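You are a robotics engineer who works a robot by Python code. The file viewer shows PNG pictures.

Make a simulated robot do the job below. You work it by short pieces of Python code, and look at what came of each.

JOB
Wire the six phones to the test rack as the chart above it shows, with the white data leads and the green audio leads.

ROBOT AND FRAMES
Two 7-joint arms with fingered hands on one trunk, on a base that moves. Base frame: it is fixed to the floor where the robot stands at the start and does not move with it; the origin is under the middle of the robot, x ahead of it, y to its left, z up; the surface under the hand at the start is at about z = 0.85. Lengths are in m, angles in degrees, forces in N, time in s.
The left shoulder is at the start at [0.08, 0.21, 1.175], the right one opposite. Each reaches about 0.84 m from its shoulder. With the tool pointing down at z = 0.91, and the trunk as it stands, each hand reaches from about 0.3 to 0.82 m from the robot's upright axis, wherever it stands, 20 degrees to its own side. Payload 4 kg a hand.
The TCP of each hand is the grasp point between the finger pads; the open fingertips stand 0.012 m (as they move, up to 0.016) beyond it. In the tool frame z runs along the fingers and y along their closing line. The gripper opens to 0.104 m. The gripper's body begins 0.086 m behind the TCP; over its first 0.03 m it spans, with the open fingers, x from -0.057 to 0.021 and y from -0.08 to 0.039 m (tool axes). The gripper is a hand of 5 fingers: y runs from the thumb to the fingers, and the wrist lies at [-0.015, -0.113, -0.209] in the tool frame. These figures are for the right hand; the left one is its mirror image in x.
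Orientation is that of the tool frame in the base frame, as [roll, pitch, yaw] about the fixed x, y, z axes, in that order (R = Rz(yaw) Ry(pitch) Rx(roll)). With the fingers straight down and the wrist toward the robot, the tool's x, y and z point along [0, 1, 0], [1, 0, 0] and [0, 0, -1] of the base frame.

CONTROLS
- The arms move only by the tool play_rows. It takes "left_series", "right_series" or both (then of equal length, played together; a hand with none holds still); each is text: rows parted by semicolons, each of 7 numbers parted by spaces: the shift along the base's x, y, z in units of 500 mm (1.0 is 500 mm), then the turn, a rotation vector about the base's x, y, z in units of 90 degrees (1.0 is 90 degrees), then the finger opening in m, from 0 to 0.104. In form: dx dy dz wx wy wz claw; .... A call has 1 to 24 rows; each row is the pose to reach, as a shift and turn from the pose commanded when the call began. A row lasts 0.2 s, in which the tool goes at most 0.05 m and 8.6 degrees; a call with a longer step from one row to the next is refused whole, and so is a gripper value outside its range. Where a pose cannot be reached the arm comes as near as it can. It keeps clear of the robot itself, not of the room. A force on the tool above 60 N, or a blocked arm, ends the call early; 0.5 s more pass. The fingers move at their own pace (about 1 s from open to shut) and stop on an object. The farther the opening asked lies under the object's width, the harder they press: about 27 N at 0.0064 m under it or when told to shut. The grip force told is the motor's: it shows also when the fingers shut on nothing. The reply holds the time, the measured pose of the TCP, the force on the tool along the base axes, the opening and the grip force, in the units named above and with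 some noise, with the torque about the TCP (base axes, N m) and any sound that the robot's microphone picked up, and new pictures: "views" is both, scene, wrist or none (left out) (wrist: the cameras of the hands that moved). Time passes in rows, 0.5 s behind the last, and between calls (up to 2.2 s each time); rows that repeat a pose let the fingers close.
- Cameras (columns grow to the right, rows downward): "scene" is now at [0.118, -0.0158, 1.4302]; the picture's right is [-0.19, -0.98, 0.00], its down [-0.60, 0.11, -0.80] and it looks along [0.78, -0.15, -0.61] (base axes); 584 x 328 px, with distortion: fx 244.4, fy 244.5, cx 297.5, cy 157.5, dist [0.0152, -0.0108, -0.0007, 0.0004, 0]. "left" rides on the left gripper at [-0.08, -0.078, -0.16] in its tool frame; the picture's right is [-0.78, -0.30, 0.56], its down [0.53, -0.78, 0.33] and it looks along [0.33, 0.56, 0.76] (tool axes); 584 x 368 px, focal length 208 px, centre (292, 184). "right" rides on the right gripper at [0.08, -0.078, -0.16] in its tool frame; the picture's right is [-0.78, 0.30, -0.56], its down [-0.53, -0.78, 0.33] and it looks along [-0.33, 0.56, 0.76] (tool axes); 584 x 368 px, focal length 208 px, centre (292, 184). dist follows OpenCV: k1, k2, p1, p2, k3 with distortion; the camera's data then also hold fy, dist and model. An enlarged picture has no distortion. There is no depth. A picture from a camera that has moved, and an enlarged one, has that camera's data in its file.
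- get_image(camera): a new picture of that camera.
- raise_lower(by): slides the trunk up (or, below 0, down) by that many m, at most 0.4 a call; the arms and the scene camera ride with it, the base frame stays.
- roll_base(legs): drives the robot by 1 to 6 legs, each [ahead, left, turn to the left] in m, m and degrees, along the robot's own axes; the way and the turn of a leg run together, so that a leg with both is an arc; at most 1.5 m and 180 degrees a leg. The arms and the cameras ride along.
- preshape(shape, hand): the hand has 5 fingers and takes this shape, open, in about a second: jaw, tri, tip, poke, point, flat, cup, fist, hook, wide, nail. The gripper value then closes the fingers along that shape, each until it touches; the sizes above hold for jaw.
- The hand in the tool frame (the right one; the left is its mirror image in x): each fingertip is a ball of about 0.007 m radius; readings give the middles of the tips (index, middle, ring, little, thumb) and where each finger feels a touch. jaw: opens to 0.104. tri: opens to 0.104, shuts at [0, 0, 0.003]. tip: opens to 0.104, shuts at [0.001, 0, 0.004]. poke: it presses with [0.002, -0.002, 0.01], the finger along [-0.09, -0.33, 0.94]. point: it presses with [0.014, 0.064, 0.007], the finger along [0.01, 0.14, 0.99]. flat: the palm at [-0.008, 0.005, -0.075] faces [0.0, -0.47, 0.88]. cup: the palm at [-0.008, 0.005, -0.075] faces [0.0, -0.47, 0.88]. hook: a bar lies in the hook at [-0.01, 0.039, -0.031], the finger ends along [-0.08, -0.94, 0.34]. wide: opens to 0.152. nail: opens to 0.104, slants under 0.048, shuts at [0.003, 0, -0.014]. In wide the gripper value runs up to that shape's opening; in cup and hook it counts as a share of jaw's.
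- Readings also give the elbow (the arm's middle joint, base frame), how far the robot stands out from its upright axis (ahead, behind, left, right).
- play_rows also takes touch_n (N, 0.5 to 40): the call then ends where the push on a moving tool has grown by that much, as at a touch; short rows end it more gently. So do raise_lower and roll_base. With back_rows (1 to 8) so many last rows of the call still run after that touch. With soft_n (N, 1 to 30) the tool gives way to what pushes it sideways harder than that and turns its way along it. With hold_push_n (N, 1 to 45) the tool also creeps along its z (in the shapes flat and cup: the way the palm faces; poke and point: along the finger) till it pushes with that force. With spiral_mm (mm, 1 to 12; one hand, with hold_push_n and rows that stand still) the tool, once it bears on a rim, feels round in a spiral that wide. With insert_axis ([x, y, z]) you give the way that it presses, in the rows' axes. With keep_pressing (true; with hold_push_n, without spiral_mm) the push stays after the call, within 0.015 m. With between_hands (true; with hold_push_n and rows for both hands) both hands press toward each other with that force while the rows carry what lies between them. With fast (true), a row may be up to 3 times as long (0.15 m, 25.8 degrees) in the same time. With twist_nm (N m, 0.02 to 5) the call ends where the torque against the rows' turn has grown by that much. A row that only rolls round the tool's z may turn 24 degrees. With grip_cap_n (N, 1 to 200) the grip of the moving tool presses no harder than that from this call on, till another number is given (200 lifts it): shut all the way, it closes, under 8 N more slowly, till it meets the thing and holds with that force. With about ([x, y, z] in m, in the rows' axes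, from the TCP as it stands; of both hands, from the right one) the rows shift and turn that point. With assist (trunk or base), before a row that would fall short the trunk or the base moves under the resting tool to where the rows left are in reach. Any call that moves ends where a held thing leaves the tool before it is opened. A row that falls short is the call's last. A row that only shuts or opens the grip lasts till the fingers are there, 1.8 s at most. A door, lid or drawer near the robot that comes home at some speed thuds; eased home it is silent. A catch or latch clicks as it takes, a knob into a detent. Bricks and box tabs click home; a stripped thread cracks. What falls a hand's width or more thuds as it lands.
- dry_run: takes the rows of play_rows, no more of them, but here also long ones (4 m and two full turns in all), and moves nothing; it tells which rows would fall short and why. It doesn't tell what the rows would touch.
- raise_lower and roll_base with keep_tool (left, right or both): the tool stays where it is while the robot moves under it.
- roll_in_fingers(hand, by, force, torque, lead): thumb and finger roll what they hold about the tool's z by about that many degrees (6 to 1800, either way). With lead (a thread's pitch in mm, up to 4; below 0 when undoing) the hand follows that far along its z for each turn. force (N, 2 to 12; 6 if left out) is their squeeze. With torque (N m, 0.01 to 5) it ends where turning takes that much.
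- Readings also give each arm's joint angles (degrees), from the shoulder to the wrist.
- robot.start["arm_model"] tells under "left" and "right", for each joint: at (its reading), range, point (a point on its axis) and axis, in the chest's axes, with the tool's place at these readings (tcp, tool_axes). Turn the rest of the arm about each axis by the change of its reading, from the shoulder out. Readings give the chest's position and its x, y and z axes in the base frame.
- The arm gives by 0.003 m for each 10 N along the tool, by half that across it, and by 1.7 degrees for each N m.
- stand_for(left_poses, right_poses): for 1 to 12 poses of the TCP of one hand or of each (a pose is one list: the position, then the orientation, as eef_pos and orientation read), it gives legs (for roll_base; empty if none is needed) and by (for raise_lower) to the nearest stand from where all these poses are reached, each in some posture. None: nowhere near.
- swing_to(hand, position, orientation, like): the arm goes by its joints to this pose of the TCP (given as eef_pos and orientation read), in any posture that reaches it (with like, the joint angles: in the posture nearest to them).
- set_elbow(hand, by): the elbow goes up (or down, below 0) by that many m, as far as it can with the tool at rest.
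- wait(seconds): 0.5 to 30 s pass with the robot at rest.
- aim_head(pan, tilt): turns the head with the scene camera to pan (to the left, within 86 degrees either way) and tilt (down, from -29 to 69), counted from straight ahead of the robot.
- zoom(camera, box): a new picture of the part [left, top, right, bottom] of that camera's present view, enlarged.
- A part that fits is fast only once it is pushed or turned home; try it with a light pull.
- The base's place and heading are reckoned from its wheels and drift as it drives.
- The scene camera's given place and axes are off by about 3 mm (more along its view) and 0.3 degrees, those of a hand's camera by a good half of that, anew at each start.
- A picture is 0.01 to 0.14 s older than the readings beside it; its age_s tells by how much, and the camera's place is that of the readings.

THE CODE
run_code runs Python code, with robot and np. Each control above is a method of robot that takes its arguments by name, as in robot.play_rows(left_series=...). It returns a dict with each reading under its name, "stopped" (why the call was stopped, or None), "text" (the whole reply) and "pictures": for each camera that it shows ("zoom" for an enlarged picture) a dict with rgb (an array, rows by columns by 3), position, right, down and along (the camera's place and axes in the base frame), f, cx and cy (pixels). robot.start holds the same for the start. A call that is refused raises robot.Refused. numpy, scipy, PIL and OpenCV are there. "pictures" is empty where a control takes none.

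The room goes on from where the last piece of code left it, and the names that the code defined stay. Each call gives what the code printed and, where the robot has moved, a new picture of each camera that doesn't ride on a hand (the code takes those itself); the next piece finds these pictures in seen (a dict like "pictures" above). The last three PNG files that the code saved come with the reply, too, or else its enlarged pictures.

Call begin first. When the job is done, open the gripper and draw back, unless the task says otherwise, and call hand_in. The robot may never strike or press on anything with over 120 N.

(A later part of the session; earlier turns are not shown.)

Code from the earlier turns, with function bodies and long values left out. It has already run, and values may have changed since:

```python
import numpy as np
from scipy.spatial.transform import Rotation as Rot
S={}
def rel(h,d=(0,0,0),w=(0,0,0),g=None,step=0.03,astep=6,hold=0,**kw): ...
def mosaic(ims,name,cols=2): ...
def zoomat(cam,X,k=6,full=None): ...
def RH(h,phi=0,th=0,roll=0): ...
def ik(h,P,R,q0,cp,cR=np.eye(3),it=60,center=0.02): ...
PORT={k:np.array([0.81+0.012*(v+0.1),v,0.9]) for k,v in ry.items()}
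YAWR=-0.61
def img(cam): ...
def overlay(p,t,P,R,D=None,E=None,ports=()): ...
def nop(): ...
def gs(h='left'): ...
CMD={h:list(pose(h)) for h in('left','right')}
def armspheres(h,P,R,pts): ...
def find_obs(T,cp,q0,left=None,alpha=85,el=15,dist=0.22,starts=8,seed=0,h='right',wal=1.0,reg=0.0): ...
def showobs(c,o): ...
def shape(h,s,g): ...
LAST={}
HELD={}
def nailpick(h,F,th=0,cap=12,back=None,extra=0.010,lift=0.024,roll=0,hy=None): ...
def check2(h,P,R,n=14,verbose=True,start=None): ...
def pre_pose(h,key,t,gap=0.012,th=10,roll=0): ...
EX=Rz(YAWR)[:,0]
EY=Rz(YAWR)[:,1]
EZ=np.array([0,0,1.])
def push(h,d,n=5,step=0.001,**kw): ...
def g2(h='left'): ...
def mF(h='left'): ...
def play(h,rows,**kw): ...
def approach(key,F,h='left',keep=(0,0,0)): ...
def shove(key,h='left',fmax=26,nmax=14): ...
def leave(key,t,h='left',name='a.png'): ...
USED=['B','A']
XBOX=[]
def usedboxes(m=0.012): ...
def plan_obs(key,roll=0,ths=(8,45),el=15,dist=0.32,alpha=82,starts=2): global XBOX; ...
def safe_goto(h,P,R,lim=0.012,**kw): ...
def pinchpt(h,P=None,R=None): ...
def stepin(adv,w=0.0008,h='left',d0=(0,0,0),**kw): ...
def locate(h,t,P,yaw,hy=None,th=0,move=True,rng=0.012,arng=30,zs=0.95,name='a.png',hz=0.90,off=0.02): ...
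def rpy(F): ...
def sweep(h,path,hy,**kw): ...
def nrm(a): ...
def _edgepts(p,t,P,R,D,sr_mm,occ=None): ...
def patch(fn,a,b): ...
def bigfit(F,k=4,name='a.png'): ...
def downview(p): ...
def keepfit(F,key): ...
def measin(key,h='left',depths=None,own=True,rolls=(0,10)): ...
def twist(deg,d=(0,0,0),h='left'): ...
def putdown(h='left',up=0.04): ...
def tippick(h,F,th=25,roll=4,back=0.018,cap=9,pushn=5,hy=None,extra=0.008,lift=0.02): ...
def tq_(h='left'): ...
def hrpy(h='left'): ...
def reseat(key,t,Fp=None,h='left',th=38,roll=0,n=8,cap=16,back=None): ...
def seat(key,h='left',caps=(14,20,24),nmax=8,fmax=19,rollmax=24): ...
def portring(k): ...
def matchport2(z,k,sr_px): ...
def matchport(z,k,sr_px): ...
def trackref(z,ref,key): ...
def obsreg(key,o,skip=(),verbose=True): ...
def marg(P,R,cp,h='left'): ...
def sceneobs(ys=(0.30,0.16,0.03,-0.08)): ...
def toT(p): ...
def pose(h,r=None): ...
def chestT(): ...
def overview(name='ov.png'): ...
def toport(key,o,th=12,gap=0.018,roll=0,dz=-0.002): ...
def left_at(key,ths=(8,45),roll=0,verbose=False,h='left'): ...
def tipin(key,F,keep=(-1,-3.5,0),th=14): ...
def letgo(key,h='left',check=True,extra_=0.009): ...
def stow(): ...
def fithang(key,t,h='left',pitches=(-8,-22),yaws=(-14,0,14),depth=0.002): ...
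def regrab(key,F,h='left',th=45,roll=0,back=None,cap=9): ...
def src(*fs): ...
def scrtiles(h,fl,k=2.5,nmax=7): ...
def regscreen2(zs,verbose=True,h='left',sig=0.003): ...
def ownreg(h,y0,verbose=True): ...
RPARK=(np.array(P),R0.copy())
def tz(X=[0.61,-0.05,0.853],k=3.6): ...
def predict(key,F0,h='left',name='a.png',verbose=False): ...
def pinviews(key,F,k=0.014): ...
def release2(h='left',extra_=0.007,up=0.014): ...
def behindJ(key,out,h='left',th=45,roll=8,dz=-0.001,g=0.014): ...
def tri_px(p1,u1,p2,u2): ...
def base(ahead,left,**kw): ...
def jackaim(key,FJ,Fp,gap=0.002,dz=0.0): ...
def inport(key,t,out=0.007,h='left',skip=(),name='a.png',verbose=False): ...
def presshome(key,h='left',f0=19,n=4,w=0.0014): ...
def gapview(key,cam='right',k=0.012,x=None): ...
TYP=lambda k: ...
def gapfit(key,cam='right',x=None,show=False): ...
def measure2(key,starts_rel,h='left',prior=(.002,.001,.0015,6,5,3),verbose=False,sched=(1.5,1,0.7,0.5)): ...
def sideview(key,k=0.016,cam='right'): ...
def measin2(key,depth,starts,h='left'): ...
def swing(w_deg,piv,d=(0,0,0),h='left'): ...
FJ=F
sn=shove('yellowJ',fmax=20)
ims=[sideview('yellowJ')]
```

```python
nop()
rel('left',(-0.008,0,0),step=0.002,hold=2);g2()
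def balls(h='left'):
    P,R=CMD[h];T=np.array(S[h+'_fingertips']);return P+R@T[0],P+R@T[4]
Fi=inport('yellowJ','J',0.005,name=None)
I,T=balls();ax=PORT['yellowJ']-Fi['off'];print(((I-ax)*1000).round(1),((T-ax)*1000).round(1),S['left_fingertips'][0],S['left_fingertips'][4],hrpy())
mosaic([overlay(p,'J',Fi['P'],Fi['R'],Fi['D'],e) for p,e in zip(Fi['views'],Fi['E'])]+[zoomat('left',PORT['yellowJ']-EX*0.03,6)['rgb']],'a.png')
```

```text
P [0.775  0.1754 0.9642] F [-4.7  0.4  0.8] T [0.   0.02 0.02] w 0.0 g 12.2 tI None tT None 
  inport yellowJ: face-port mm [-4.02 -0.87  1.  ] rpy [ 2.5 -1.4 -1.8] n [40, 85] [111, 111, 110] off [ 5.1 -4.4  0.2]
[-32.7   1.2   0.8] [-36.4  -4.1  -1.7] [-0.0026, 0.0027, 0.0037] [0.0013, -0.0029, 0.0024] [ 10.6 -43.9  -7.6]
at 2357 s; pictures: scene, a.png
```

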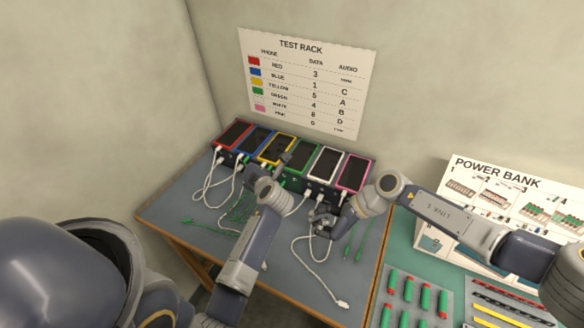

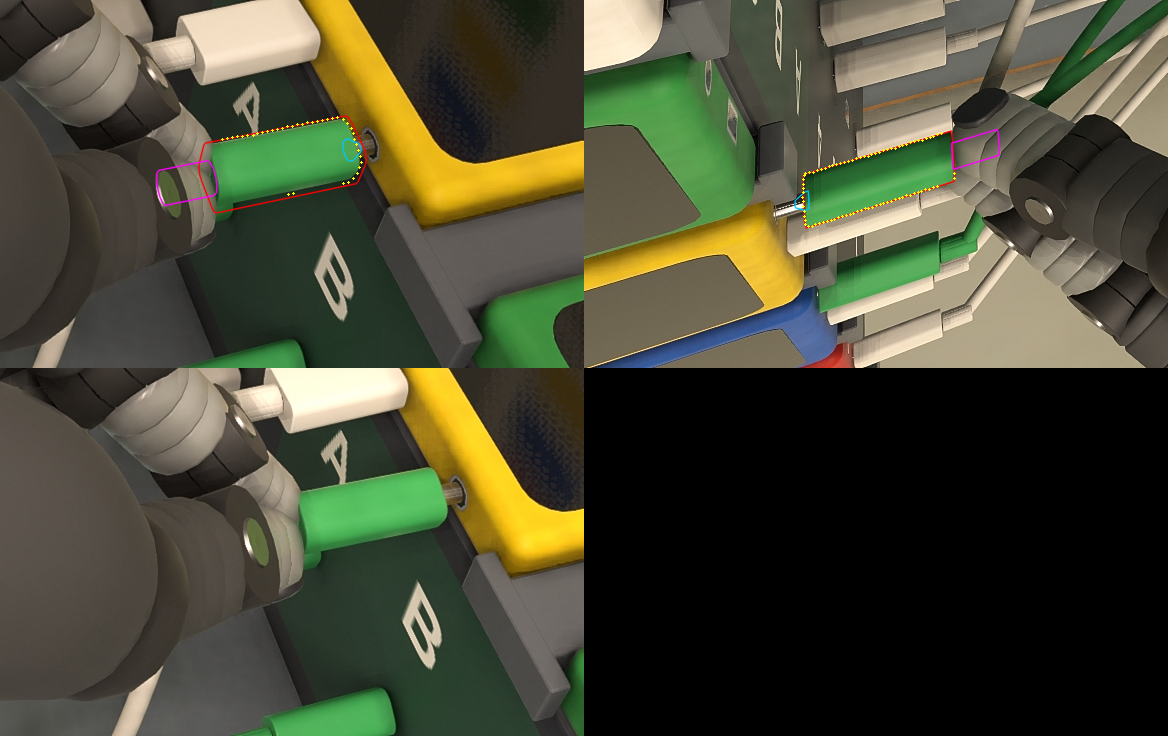

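```python
nop()
rel('left',(-0.004,0,0),step=0.002,hold=1);CMD['left']=list(pose('left'));g2()
rel('left',(0,-0.003,0),step=0.002,hold=1)
def shove2(key,h='left',fmax=21,nmax=10,fz0=1.0):
    snap=False
    for i in range(nmax):
        F_=mF(h);f=-F_@EX;adv=0.003 if f<10 else (0.002 if f<fmax-3 else 0)
        if snap and f>15: break
        w=0.0012 if f>6 else 0;d=EX*adv-[0,0,adv*0.1];ax=[EY,EZ][i%2]
        rows=[(d*0.5+ax*w,(0,0,0),0),(d-ax*w,(0,0,0),0),(d,(0,0,0),0),(d,(0,0,0),0),(d,(0,0,0),0)]
        C=CMD[h][0].copy(),CMD[h][1].copy();r=play(h,rows);snap|=bool(r.get('heard'))
        if not r['stopped']: CMD[h]=[C[0]+d,C[1]]
        tc=S.get(h+'_touch') or [None]*5
        print(f"   F {mF(h).round(1)} P {pose(h)[0].round(4)} tI {tc[0]} tT {tc[4]}",r.get('heard') or '',r['stopped'] or '')
        if r['stopped'] or abs(mF(h)[2])>7 or abs(mF(h)[1])>7: break
    return snap
sn=shove2('yellowJ',nmax=8);ims=[sideview('yellowJ')]
mosaic(ims+[zoomat('left',PORT['yellowJ']-EX*0.02,5)['rgb']],'a.png')
```

```text
P [0.7732 0.1753 0.9632] F [ 1.9 -0.2 -0.1] T [ 0.01 -0.05 -0.01] w 0.0 g 11.7 tI None tT None 
   F [-2.5  0.6  1.2] P [0.7732 0.1712 0.963 ] tI None tT None  
   F [-7.4  0.7  1.2] P [0.7738 0.1727 0.9624] tI [-0.0032, 0.0015, 0.0047] tT None  
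   F [-12.1  -0.    2.1] P [0.7742 0.1727 0.9625] tI [-0.0034, 0.0017, 0.0061] tT None  
   F [-16.5  -0.8   2.3] P [0.7746 0.173  0.9622] tI [-0.0031, 0.0025, 0.0067] tT None  
   F [-18.8   0.2   2.7] P [0.7757 0.1733 0.9617] tI [-0.0033, 0.0022, 0.0064] tT None  
   >> ['heard: snap']
   F [-13.5   0.5   2. ] P [0.7797 0.1728 0.963 ] tI [-0.0033, 0.0018, 0.0066] tT None snap 
   F [-16.5   0.1   2.3] P [0.7799 0.1729 0.9629] tI [-0.0024, 0.002, 0.0053] tT None
at 2366 s; pictures: scene, a.png
```

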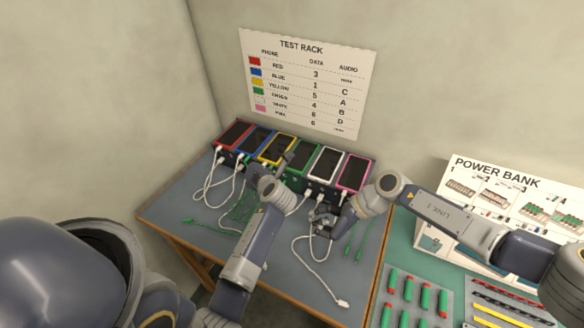

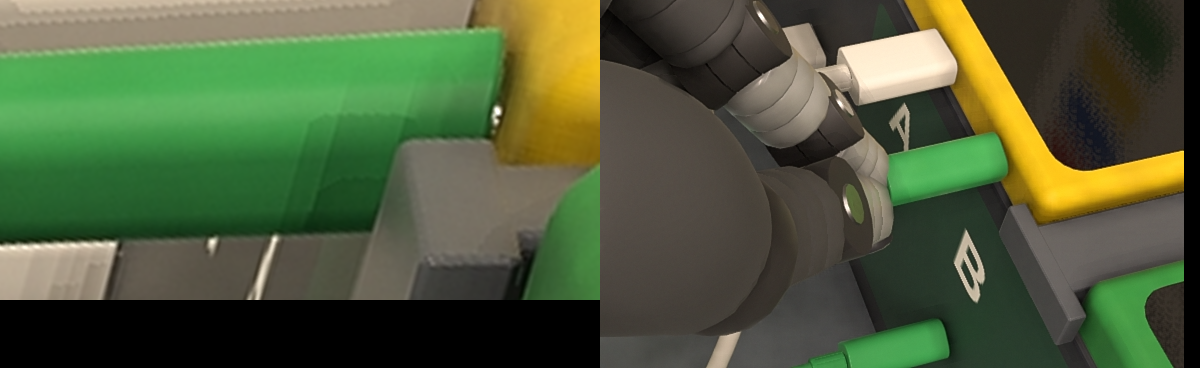

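```python
nop()
presshome('yellowJ',f0=19,n=2);ims=[sideview('yellowJ')]
Fi=leave('yellowJ','J',name=None);USED.append('yellowJ');ims.append(sideview('yellowJ'))
rel('left',(-0.03,0,0.03));stow()
ims.append(zoomat('right',PORT['yellowC']-EX*0.012,6)['rgb'])
safe_goto('right',CMD['right'][0]+[-0.05,-0.15,0.06],CMD['right'][1]);safe_goto('right',[0.56,-0.38,1.08],RPARK[1])
overview();mosaic(ims,'a.png')
```

```text
F [-18.4   0.2   1.8] x 0.7800  
   F [-18.2   0.1   2.3] x 0.7800  
reg [-1.1 -1.2 -2.1  0.8  0.8 -0.1] D:0.05 greenC:0.06 greenJ:0.01
  inport yellowJ: face-port mm [ 0.29 -0.87  1.06] rpy [-28.8  -0.9  -0.5] n [39, 85] [107, 106, 106] off [-1.2 -1.1 -2. ]
at 2384 s; pictures: scene, ov.png, a.png
```

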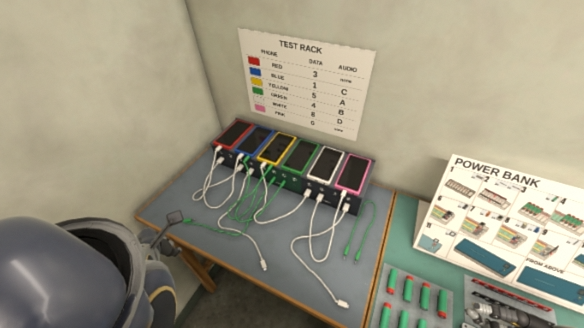

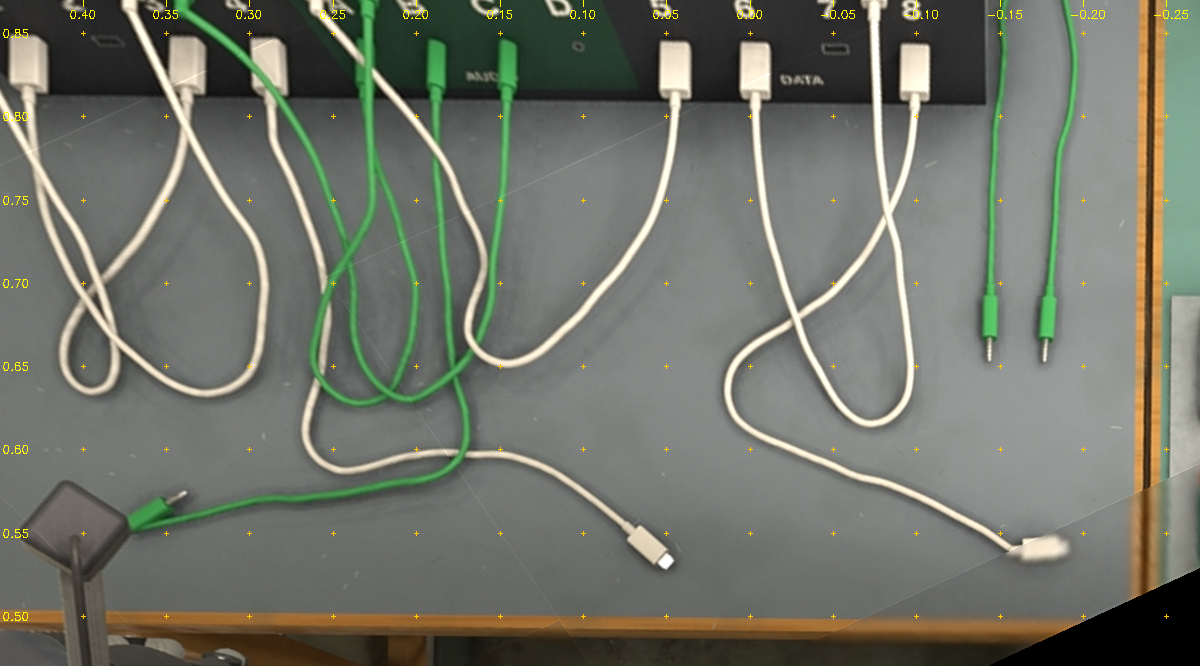

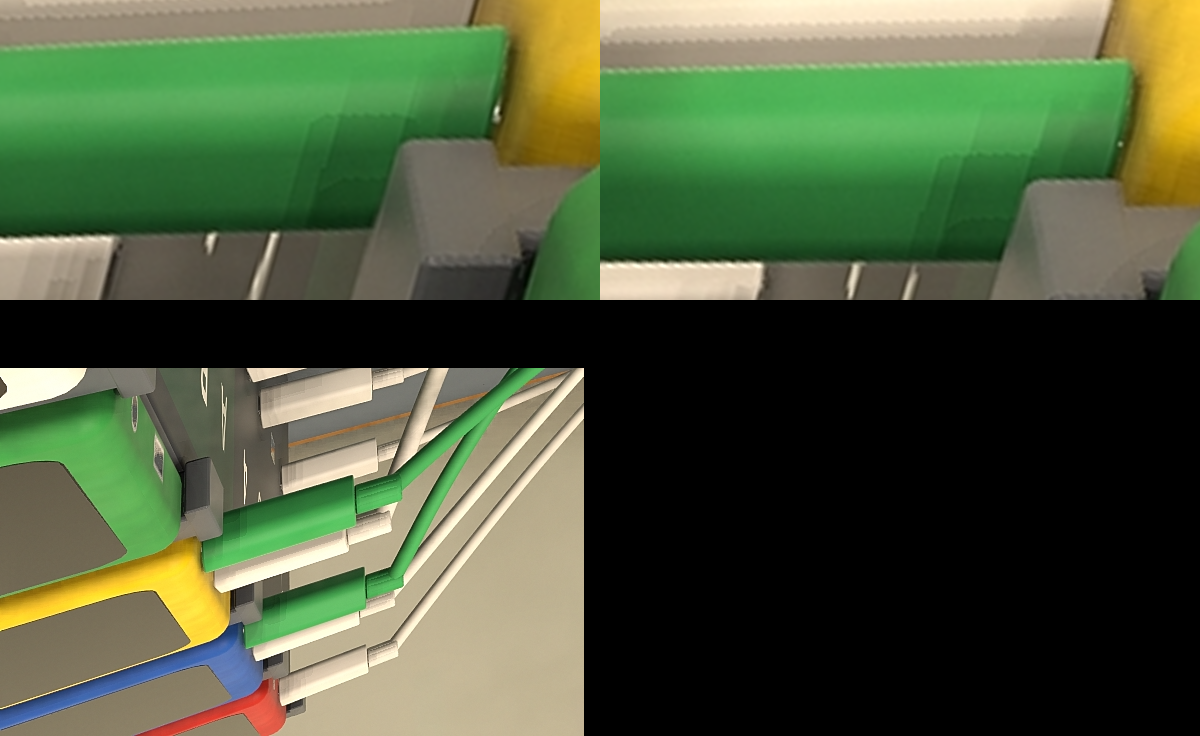

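```python
nop()
shape('left','nail',0.022)
safe_goto('left',[0.52,0.0,0.98],RH('left',-60,0))
F=locate('left','C',[0.541,-0.184],-89,hy=-88,zs=0.96)
ims=list(LAST['loc'])
if abs(F['P'][2]-0.853)<0.002:
    ok=nailpick('left',F,cap=8,back=0.0185,hy=F['yaw']);ims+=LAST['pk']
mosaic(ims,'a.png')
```

```text
loc [ 0.5435 -0.1865  0.8529] -87.1 [67, 67, 37, 30, 66] [  0.4  -1.7 -87.1]
 P [ 0.5438 -0.1668  0.8422] F [1.3 0.2 1.4] w 0.0226 g 0.0 I [-0.003, 0.0193, -0.014] T [-0.0019, -0.0193, -0.0149] touch [None, None, None, None, [-0.0017, -0.018, -0.0066]]
 P [ 0.5425 -0.1682  0.8426] F [0.9 0.3 2.6] w 0.0088 g 5.2 I [-0.0039, 0.0098, -0.0136] T [-0.0026, -0.0135, -0.016] touch [[-0.0036, 0.009, -0.0095], None, None, None, [-0.0031, -0.0076, -0.012]]
 P [ 0.5422 -0.1676  0.8673] F [ 0.2 -0.3  0. ] w 0.0065 g 5.4 I [-0.0038, 0.0094, -0.0134] T [-0.0019, -0.0129, -0.0156] touch [[-0.0009, 0.0051, -0.0103], None, None, None, [-0.0028, -0.0078, -0.0083]]
 P [ 0.5424 -0.1676  0.8671] F [-0.1  0.  -0.2] w 0.0059 g 8.2 I [-0.0041, 0.0084, -0.0144] T [-0.003, -0.0134, -0.015] touch [[-0.0014, 0.0044, -0.0099], None, None, None, [-0.0016, -0.0077, -0.0082]]
at 2401 s; pictures: scene, a.png
```

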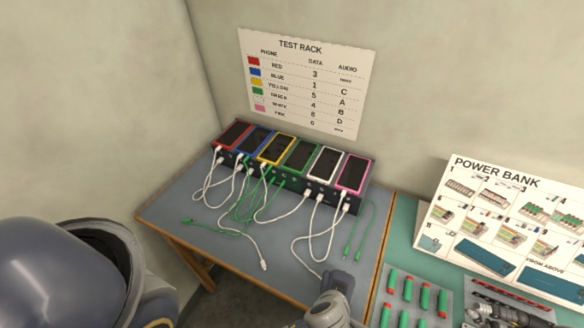

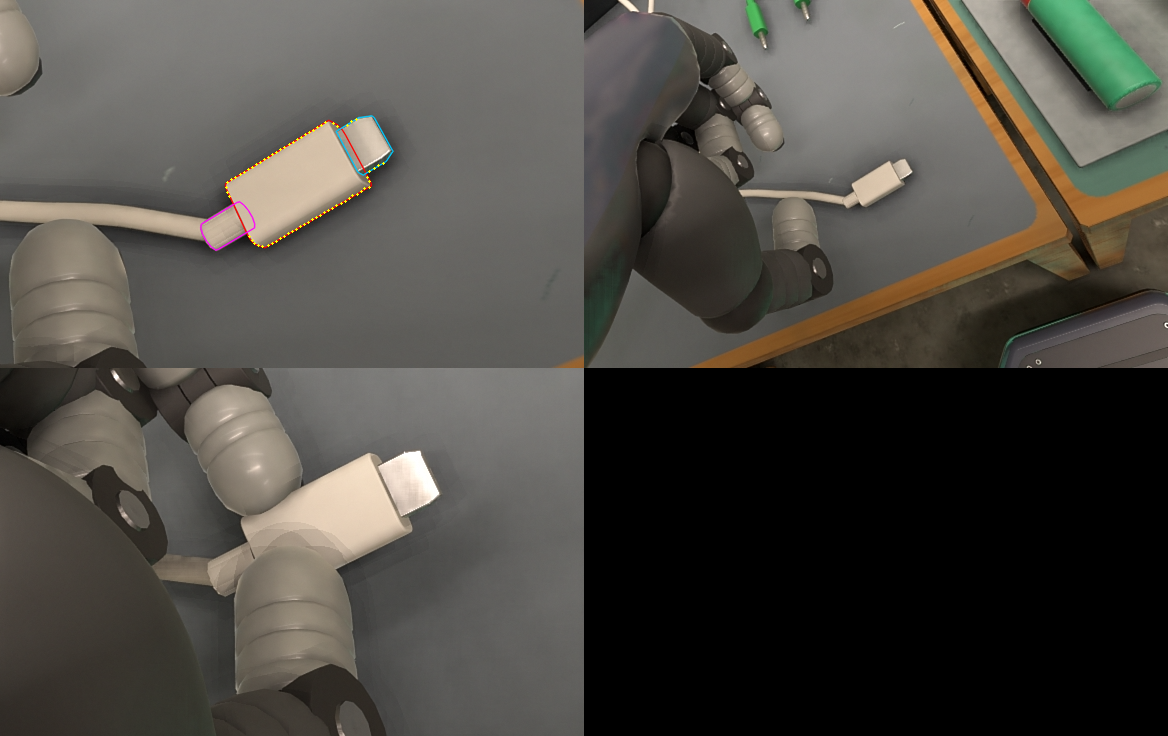

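```python
nop()
print(CMD, HELD)
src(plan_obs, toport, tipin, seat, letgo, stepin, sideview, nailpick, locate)
```

```text
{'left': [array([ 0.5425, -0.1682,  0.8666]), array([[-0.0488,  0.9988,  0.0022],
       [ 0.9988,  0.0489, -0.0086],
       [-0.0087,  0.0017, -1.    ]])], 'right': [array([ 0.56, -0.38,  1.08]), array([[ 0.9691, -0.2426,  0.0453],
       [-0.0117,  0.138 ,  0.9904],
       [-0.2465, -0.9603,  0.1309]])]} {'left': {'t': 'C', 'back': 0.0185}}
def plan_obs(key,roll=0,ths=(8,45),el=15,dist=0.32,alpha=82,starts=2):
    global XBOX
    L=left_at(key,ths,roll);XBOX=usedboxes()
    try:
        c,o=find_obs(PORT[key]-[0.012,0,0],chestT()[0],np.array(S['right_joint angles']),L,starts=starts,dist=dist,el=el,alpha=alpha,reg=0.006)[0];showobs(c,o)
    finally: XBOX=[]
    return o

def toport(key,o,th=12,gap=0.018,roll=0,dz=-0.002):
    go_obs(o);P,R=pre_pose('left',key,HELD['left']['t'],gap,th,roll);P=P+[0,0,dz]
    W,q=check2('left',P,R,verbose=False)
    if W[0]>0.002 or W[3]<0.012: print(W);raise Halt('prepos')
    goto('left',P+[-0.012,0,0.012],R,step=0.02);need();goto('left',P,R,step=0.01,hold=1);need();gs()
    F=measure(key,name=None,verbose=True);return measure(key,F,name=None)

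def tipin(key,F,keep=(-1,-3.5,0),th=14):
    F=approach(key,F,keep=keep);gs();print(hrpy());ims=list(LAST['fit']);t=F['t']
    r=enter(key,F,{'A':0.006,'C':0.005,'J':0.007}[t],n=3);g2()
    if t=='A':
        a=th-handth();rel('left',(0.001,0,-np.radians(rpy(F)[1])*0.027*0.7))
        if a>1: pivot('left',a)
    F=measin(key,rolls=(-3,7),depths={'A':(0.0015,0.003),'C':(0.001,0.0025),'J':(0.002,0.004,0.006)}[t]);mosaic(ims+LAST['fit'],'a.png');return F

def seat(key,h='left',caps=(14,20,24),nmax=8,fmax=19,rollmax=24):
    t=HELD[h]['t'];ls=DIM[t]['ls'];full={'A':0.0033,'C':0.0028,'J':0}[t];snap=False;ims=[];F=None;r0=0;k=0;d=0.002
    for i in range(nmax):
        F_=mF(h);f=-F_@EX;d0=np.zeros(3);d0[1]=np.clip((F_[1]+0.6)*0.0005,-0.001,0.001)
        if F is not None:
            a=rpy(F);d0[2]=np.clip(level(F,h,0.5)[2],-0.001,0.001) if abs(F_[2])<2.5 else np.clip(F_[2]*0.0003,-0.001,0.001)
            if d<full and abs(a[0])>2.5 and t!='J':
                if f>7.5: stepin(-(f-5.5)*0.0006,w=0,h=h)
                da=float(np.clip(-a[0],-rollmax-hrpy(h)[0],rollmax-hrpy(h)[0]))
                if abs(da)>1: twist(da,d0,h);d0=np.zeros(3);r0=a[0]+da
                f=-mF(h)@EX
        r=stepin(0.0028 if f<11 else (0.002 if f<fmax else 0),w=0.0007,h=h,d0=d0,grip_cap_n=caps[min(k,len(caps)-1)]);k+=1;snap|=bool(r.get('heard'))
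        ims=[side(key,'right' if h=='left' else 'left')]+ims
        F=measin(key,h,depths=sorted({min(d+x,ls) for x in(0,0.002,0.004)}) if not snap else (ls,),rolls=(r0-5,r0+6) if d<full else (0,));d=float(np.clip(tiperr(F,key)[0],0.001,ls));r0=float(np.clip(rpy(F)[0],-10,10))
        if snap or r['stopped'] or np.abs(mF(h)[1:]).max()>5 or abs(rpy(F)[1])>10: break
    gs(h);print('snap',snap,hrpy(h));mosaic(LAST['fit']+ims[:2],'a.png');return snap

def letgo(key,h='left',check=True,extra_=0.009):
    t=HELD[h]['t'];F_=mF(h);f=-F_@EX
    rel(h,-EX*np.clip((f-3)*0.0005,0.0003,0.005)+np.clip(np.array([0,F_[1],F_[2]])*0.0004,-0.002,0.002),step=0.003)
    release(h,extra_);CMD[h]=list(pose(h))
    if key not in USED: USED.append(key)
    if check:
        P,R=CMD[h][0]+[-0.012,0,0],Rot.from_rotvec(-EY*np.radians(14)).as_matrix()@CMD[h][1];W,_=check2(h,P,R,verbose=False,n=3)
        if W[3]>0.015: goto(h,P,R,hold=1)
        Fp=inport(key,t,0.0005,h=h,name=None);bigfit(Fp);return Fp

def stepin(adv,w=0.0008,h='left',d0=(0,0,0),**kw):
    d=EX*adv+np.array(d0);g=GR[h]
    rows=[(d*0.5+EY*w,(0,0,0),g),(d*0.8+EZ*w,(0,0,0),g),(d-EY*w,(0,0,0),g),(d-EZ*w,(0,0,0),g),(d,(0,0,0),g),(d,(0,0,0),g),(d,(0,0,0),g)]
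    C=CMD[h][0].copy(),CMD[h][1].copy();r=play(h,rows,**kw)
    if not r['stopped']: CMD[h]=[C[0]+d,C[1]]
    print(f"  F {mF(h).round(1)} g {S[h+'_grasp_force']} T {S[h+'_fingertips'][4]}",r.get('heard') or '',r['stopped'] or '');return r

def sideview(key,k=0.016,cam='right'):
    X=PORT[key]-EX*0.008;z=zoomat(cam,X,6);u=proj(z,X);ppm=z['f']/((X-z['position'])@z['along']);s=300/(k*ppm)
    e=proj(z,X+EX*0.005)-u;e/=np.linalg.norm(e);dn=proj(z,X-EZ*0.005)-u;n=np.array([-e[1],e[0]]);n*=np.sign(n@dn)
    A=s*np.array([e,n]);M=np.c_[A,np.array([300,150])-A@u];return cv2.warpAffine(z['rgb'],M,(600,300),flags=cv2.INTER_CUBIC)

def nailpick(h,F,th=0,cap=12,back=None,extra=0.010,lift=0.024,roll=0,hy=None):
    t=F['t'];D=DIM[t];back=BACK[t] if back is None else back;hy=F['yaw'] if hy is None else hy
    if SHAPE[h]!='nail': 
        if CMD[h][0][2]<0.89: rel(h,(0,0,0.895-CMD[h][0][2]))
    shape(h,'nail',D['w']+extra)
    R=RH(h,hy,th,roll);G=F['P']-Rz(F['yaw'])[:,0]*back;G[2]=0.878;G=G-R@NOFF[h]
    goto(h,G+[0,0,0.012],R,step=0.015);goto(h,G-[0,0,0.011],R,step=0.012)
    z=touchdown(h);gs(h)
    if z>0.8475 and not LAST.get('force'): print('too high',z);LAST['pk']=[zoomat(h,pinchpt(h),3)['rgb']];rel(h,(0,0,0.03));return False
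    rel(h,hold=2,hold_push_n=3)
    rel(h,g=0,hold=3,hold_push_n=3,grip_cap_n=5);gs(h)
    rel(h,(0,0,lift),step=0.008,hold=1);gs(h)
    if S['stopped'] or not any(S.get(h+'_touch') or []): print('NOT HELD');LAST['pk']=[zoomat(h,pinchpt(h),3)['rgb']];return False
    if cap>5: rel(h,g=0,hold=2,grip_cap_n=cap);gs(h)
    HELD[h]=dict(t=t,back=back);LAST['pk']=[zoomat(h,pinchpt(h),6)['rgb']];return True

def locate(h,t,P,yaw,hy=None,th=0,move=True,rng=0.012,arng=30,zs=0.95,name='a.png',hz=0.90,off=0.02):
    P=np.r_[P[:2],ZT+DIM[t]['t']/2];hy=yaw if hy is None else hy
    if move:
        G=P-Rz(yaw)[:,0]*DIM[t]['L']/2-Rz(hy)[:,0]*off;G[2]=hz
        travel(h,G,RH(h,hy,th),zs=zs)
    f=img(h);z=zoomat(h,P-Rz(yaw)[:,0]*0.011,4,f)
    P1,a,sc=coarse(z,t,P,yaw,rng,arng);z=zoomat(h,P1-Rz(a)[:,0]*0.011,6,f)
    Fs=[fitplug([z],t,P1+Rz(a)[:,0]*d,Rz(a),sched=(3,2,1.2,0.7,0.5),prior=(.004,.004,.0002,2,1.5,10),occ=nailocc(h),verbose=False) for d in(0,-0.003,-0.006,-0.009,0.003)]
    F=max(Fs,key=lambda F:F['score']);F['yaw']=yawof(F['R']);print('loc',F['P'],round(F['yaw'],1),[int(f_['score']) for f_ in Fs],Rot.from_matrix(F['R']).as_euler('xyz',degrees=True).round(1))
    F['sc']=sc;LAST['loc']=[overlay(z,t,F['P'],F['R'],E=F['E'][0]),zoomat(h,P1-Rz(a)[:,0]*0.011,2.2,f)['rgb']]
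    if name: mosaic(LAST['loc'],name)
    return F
at 2401 s; pictures: none, as the robot has not moved
```

```python
nop();gs()
rel('left',(0,0,0.03),step=0.008,hold=1);gs()
zs=overview()
mosaic([tz([0.62,-0.08,0.87],2.6),img('left')['rgb'],img('right')['rgb']],'a.png')
```

```text
P [ 0.5424 -0.1676  0.8671] F [-0.1  0.  -0.2] w 0.0059 g 8.2 I [-0.0041, 0.0084, -0.0144] T [-0.003, -0.0134, -0.015] touch [[-0.0014, 0.0044, -0.0099], None, None, None, [-0.0016, -0.0077, -0.0082]]
 P [ 0.5426 -0.1672  0.8963] F [-0.3  1.  -0.7] w 0.0059 g 7.6 I [-0.0041, 0.0084, -0.0144] T [-0.003, -0.0134, -0.015] touch [[-0.0011, 0.0041, -0.0099], None, None, None, [-0.0017, -0.0061, -0.0084]]
at 2403 s; pictures: scene, ov.png, a.png
```

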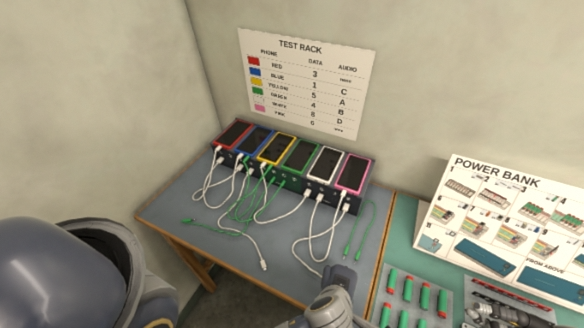

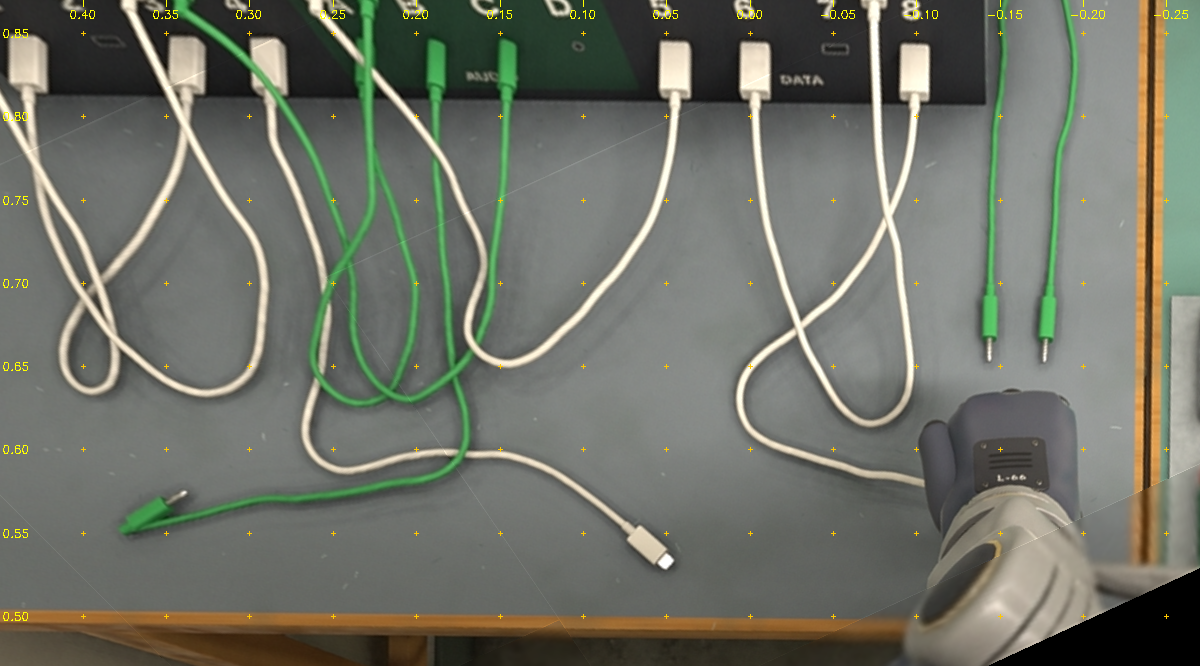

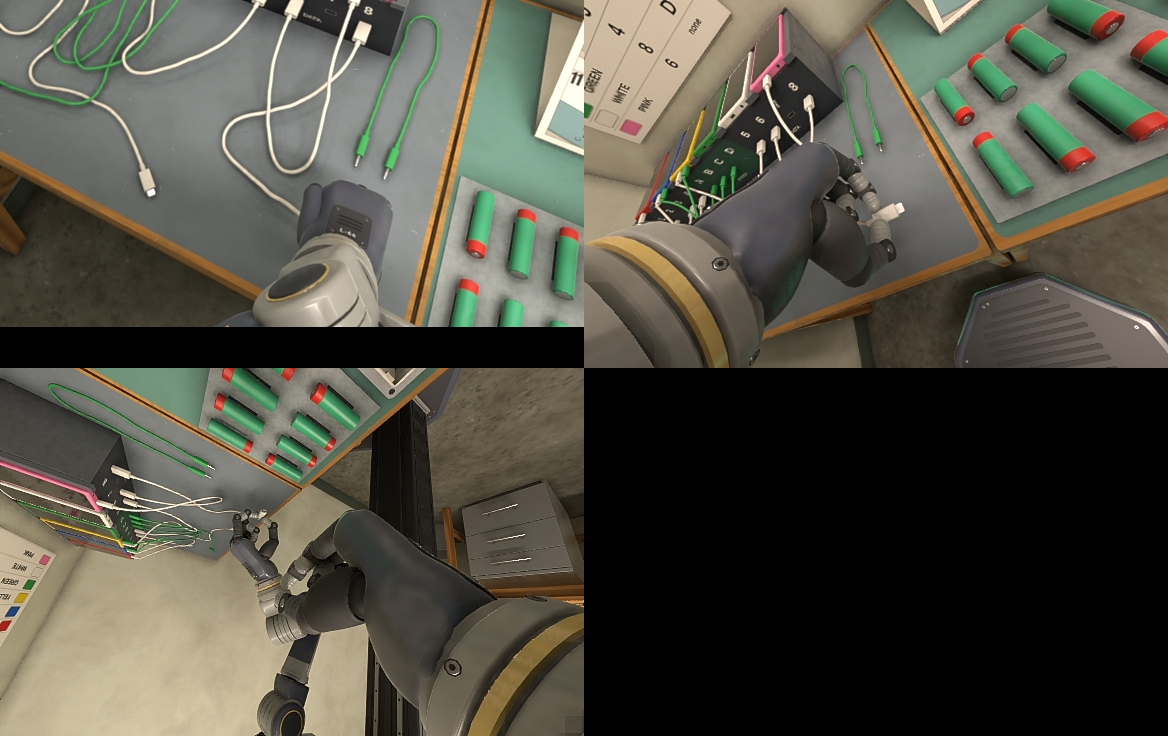

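```python
nop()
for P,hy,th in(((0.555,-0.12,0.925),-75,0),((0.57,-0.06,0.95),-55,0),((0.60,-0.01,0.975),-30,4),((0.65,0.01,0.99),-10,8)):
    safe_goto('left',P,RH('left',hy,th),step=0.012,hold=1);gs()
    if S['stopped']: break
mosaic([tz([0.68,-0.02,0.9],3),img('left')['rgb'],img('right')['rgb'],zoomat('left',pinchpt('left'),4)['rgb']],'a.png')
```

```text
P [ 0.556  -0.1202  0.9255] F [-0.9  0.  -0.7] w 0.0059 g 7.9 I [-0.0041, 0.0084, -0.0144] T [-0.003, -0.0134, -0.015] touch [[-0.0012, 0.0036, -0.0102], None, None, None, [-0.0004, -0.0077, -0.0073]]
 P [ 0.5689 -0.0571  0.9497] F [-0.9  0.  -1.2] w 0.0059 g 8.0 I [-0.0041, 0.0084, -0.0144] T [-0.003, -0.0134, -0.015] touch [[-0.0016, 0.0042, -0.0105], None, None, None, [-0.001, -0.0066, -0.0093]]
 P [ 0.6016 -0.0088  0.9749] F [-0.1 -0.7  1. ] w 0.0059 g 8.1 I [-0.0041, 0.0084, -0.0144] T [-0.003, -0.0134, -0.015] touch [[-0.0005, 0.0043, -0.0099], None, None, None, [-0.0011, -0.0064, -0.0093]]
 P [0.6493 0.0113 0.9902] F [ 0.2 -0.3  0.5] w 0.0058 g 8.1 I [-0.0041, 0.0084, -0.0144] T [-0.003, -0.0134, -0.015] touch [[-0.0015, 0.0044, -0.0099], None, None, None, [-0.0008, -0.007, -0.0089]]
at 2409 s; pictures: scene, a.png
```

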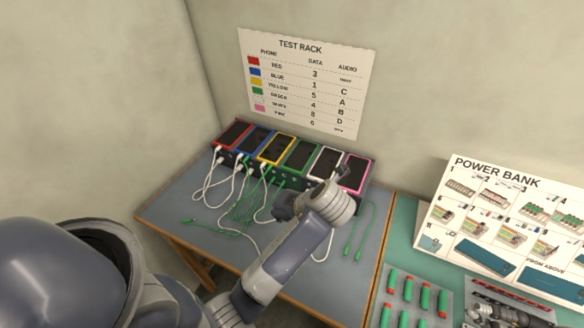

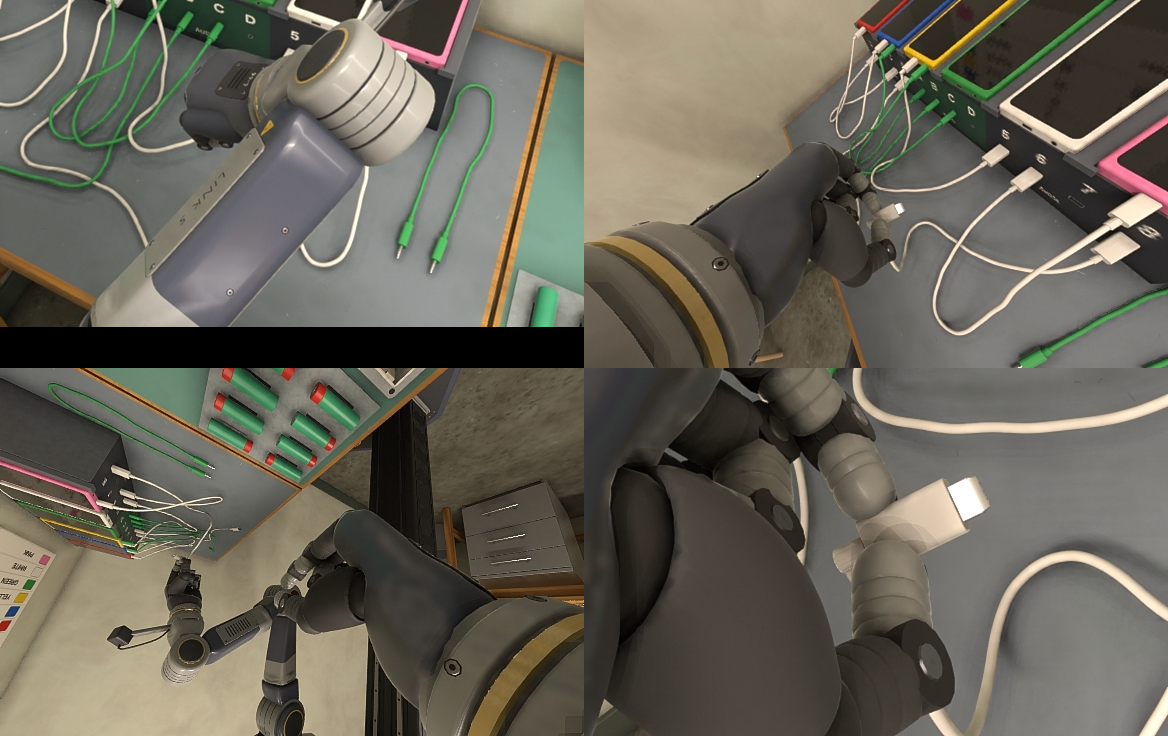

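```python
nop()
safe_goto('left',(0.70,0.01,1.0),RH('left',0,10),step=0.012,hold=1);gs()
o=plan_obs('whiteC',roll=(16,-20),ths=(12,),el=14,dist=0.31,alpha=89,starts=5)
print(chestT()[0],S['left_joint angles'])
for r in(-20,-10,0,10,16):
    print(r,check2('left',*pre_pose('left','whiteC','C',0.0,10,r),verbose=False)[0])
```

```text
P [0.7006 0.0114 1.0002] F [0.  0.9 0.5] w 0.0058 g 7.5 I [-0.0041, 0.0084, -0.0144] T [-0.003, -0.0134, -0.015] touch [[-0.0007, 0.0037, -0.0099], None, None, None, [-0.001, -0.0077, -0.008]]
cost 4.5 a 84 e 20 D 0.41 uv [128. 108.] cl 0.035 sl 0.040 m 44 cam [ 0.755 -0.368  1.103] P [ 0.632 -0.224  1.056] q [ 53.  60. -97.  81. -55.  71. -88.]
[ 0.2187 -0.1853  1.3288] [-19.2, 26.1, -0.9, 90.8, -41.9, -115.1, 93.9]
-20 [np.float64(4.068585573022151e-16), np.float64(4.953881967243177), np.float64(0.009311337748010306), np.float64(0.16647798653765317)]
-10 [np.float64(5.303328168277896e-16), np.float64(4.9944421322346955), np.float64(0.009283918453356865), np.float64(0.16958906133540994)]
0 [np.float64(6.366565929588255e-16), np.float64(5.031123842906794), np.float64(0.009260043707756248), np.float64(0.17117438527906514)]
10 [np.float64(5.16905770317244e-16), np.float64(5.0637981090912945), np.float64(0.009240438933272432), np.float64(0.1655017822713207)]
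16 [np.float64(5.488268574726946e-16), np.float64(5.081444318597548), np.float64(0.009230979427671603), np.float64(0.16195863557112075)]
at 2410 s; pictures: scene
```

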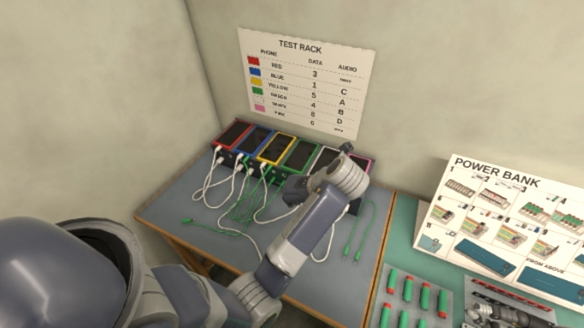

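```python
import time
_chestT=chestT
def try_chest(key,cp,rolls=(16,-15),th=10,alpha=88,el=15,dist=0.30,starts=3):
    global XBOX
    cp=np.array(cp);cR=_chestT()[1];out=[];ms=[]
    for r in rolls:
        R=RH('left',YAWR,th,r);P=PORT[key]-EX*0.035;P0,R0=CMD['left'];q=S['left_joint angles'];w=Rot.from_matrix(R@R0.T).as_rotvec()
        for s in(0.33,0.66,1): q,e,m,pts=ik('left',P0+(P-P0)*s,Rot.from_rotvec(w*s).as_matrix()@R0,q,cp,cR,it=20,center=0.004)
        out.append(armspheres('left',P,R,pts));ms.append((round(e,3),round(m)))
    L=np.concatenate([o[0] for o in out]),np.concatenate([o[1] for o in out]);XBOX=usedboxes()
    try: c,o=find_obs(PORT[key]-[0.012,0,0],cp,np.array(S['right_joint angles']),L,starts=starts,dist=dist,el=el,alpha=alpha,reg=0.006)[0]
    finally: XBOX=[]
    print(cp,ms,end=' ');showobs(c,o);return o
t0=time.time()
for cp in([0.219,-0.185,1.33],[0.219,-0.185,1.27],[0.219,-0.12,1.33],[0.219,-0.06,1.33],[0.25,-0.10,1.28],[0.219,-0.10,1.24]):
    try_chest('whiteC',cp)
print(time.time()-t0)
```

```text
[ 0.219 -0.185  1.33 ] [(np.float64(0.0), 13), (np.float64(0.0), 15)] cost 3.6 a 83 e 22 D 0.38 uv [130. 103.] cl 0.035 sl 0.040 m 47 cam [ 0.755 -0.343  1.103] P [ 0.632 -0.207  1.037] q [ 50.  59. -97.  80. -59.  68. -94.]
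[ 0.219 -0.185  1.27 ] [(np.float64(0.0), 9), (np.float64(0.0), 9)] cost 4.3 a 83 e 21 D 0.40 uv [128. 216.] cl 0.035 sl 0.040 m 38 cam [ 0.755 -0.358  1.103] P [ 0.659 -0.212  1.016] q [ 48.  59. -82.  92. -83.  77. -46.]
[ 0.219 -0.12   1.33 ] [(np.float64(0.0), 10), (np.float64(0.0), 13)] cost 3.6 a 83 e 22 D 0.38 uv [129. 242.] cl 0.035 sl 0.040 m 35 cam [ 0.755 -0.339  1.103] P [ 0.661 -0.191  1.019] q [ 52.  57. -86.  86. -84.  80. -44.]
[ 0.219 -0.06   1.33 ] [(np.float64(0.0), 9), (np.float64(0.0), 12)] cost 3.3 a 83 e 22 D 0.37 uv [128. 157.] cl 0.034 sl 0.040 m 42 cam [ 0.756 -0.331  1.103] P [ 0.648 -0.186  1.028] q [  62.   66. -101.   80.  -59.   73.  -87.]
[ 0.25 -0.1   1.28] [(np.float64(0.0), 7), (np.float64(0.0), 8)] cost 3.9 a 83 e 21 D 0.39 uv [126. 123.] cl 0.035 sl 0.040 m 39 cam [ 0.755 -0.352  1.103] P [ 0.637 -0.212  1.037] q [ 67.  67. -98.  90. -56.  76. -89.]
[ 0.219 -0.1    1.24 ] [(np.float64(0.0), 8), (np.float64(0.0), 9)] cost 3.4 a 83 e 22 D 0.37 uv [130. 244.] cl 0.034 sl 0.040 m 32 cam [ 0.756 -0.331  1.103] P [ 0.667 -0.192  0.999] q [ 54.  64. -81.  94. -82.  83. -45.]
24.17145800590515
at 2410 s; pictures: none, as the robot has not moved
```

```python
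nop()
o=try_chest('whiteC',chestT()[0],rolls=(12,-12),starts=4,dist=0.28)
F=toport('whiteC',o,th=10,gap=0.02,roll=0)
print(rpy(F),hrpy());mosaic(list(LAST['fit'])+[sideview('whiteC',k=0.035)],'a.png')
```

```text
[ 0.2187 -0.1853  1.3288] [(np.float64(0.0), 13), (np.float64(0.0), 15)] cost 4.6 a 83 e 22 D 0.38 uv [129. 105.] cl 0.035 sl 0.040 m 48 cam [ 0.755 -0.338  1.103] P [ 0.632 -0.198  1.043] q [ 49.  60. -97.  81. -58.  67. -89.]
 P [0.7662 0.0131 0.9491] F [-0.6 -1.1  0.2] w 0.0058 g 7.6 I [-0.0041, 0.0084, -0.0144] T [-0.003, -0.0134, -0.015] touch [[-0.0005, 0.003, -0.01], None, None, None, [-0.0012, -0.0075, -0.009]]
reg [ 1.7  1.1 -2.7  5.3 -0.   2.5] D:0.13 greenC:0.14 greenJ:0.13 whiteC:0.04 whiteJ:0.16 D:0.28 7:0.08 greenJ:0.10 whiteJ:0.33
regscreen [-2.  -2.7  0.5 -3.6 -0.2 -0.5] [125, 48] [124, 121, 120] 0.17
  fit re 0 n [38, 69] [87, 86, 86] in 0.94 sl 0.0 pinch [-19.5  -2.8   0.6]  tip-port mm [-18.8    0.25  -3.28] rpy [12.1  0.9 -1.1]
  fit re 0 n [39, 69] [89, 86, 86] in 0.95 sl 0.1 pinch [-19.5  -2.8   0.6]  tip-port mm [-18.8    0.28  -3.3 ] rpy [12.1  1.  -1. ]
[12.1429  0.9914 -1.0123] [  0.  -10.   -0.6]
at 2415 s; pictures: scene, a.png
```

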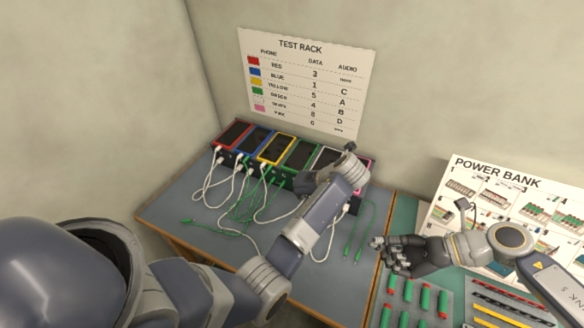

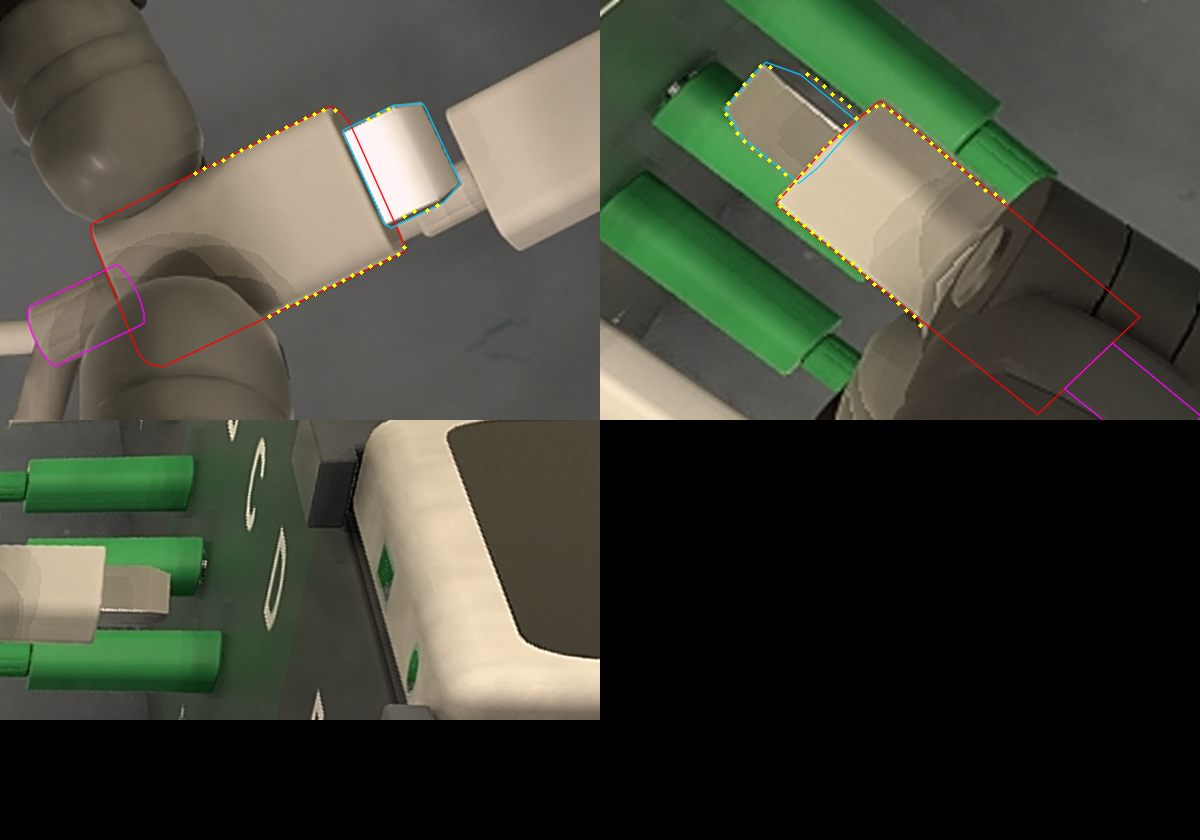

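```python
nop()
F=approach('whiteC',F,keep=(0,-1.5,0));gs();print(hrpy());mosaic(list(LAST['fit'])+[sideview('whiteC')],'a.png')
```

```text
fit re 0 n [37, 75] [92, 92, 92] in 0.96 sl -0.9 pinch [-19.   -1.1   1.6]  tip-port mm [-13.06  -0.01  -0.3 ] rpy [ 6.6 -1.6  0.2]
  fit re 0 n [41, 83] [106, 106, 106] in 1.00 sl -0.8 pinch [-19.4  -1.1   0.7]  tip-port mm [-4.74  0.75 -0.28] rpy [ 0.4 -1.2  0. ]
  fit re 0 n [44, 78] [100, 100, 100] in 0.96 sl 0.2 pinch [-19.   -1.6   0.2]  tip-port mm [-2.94 -0.3   0.36] rpy [ 0.5 -1.2 -0.1]
 P [0.7821 0.009  0.9514] F [-0.9 -0.3 -0.6] w 0.0058 g 8.3 I [-0.0041, 0.0084, -0.0144] T [-0.003, -0.0134, -0.015] touch [[-0.0011, 0.004, -0.0094], None, None, None, [-0.0011, -0.0066, -0.0083]]
[-19.2 -11.4   3.8]
at 2418 s; pictures: scene, a.png
```

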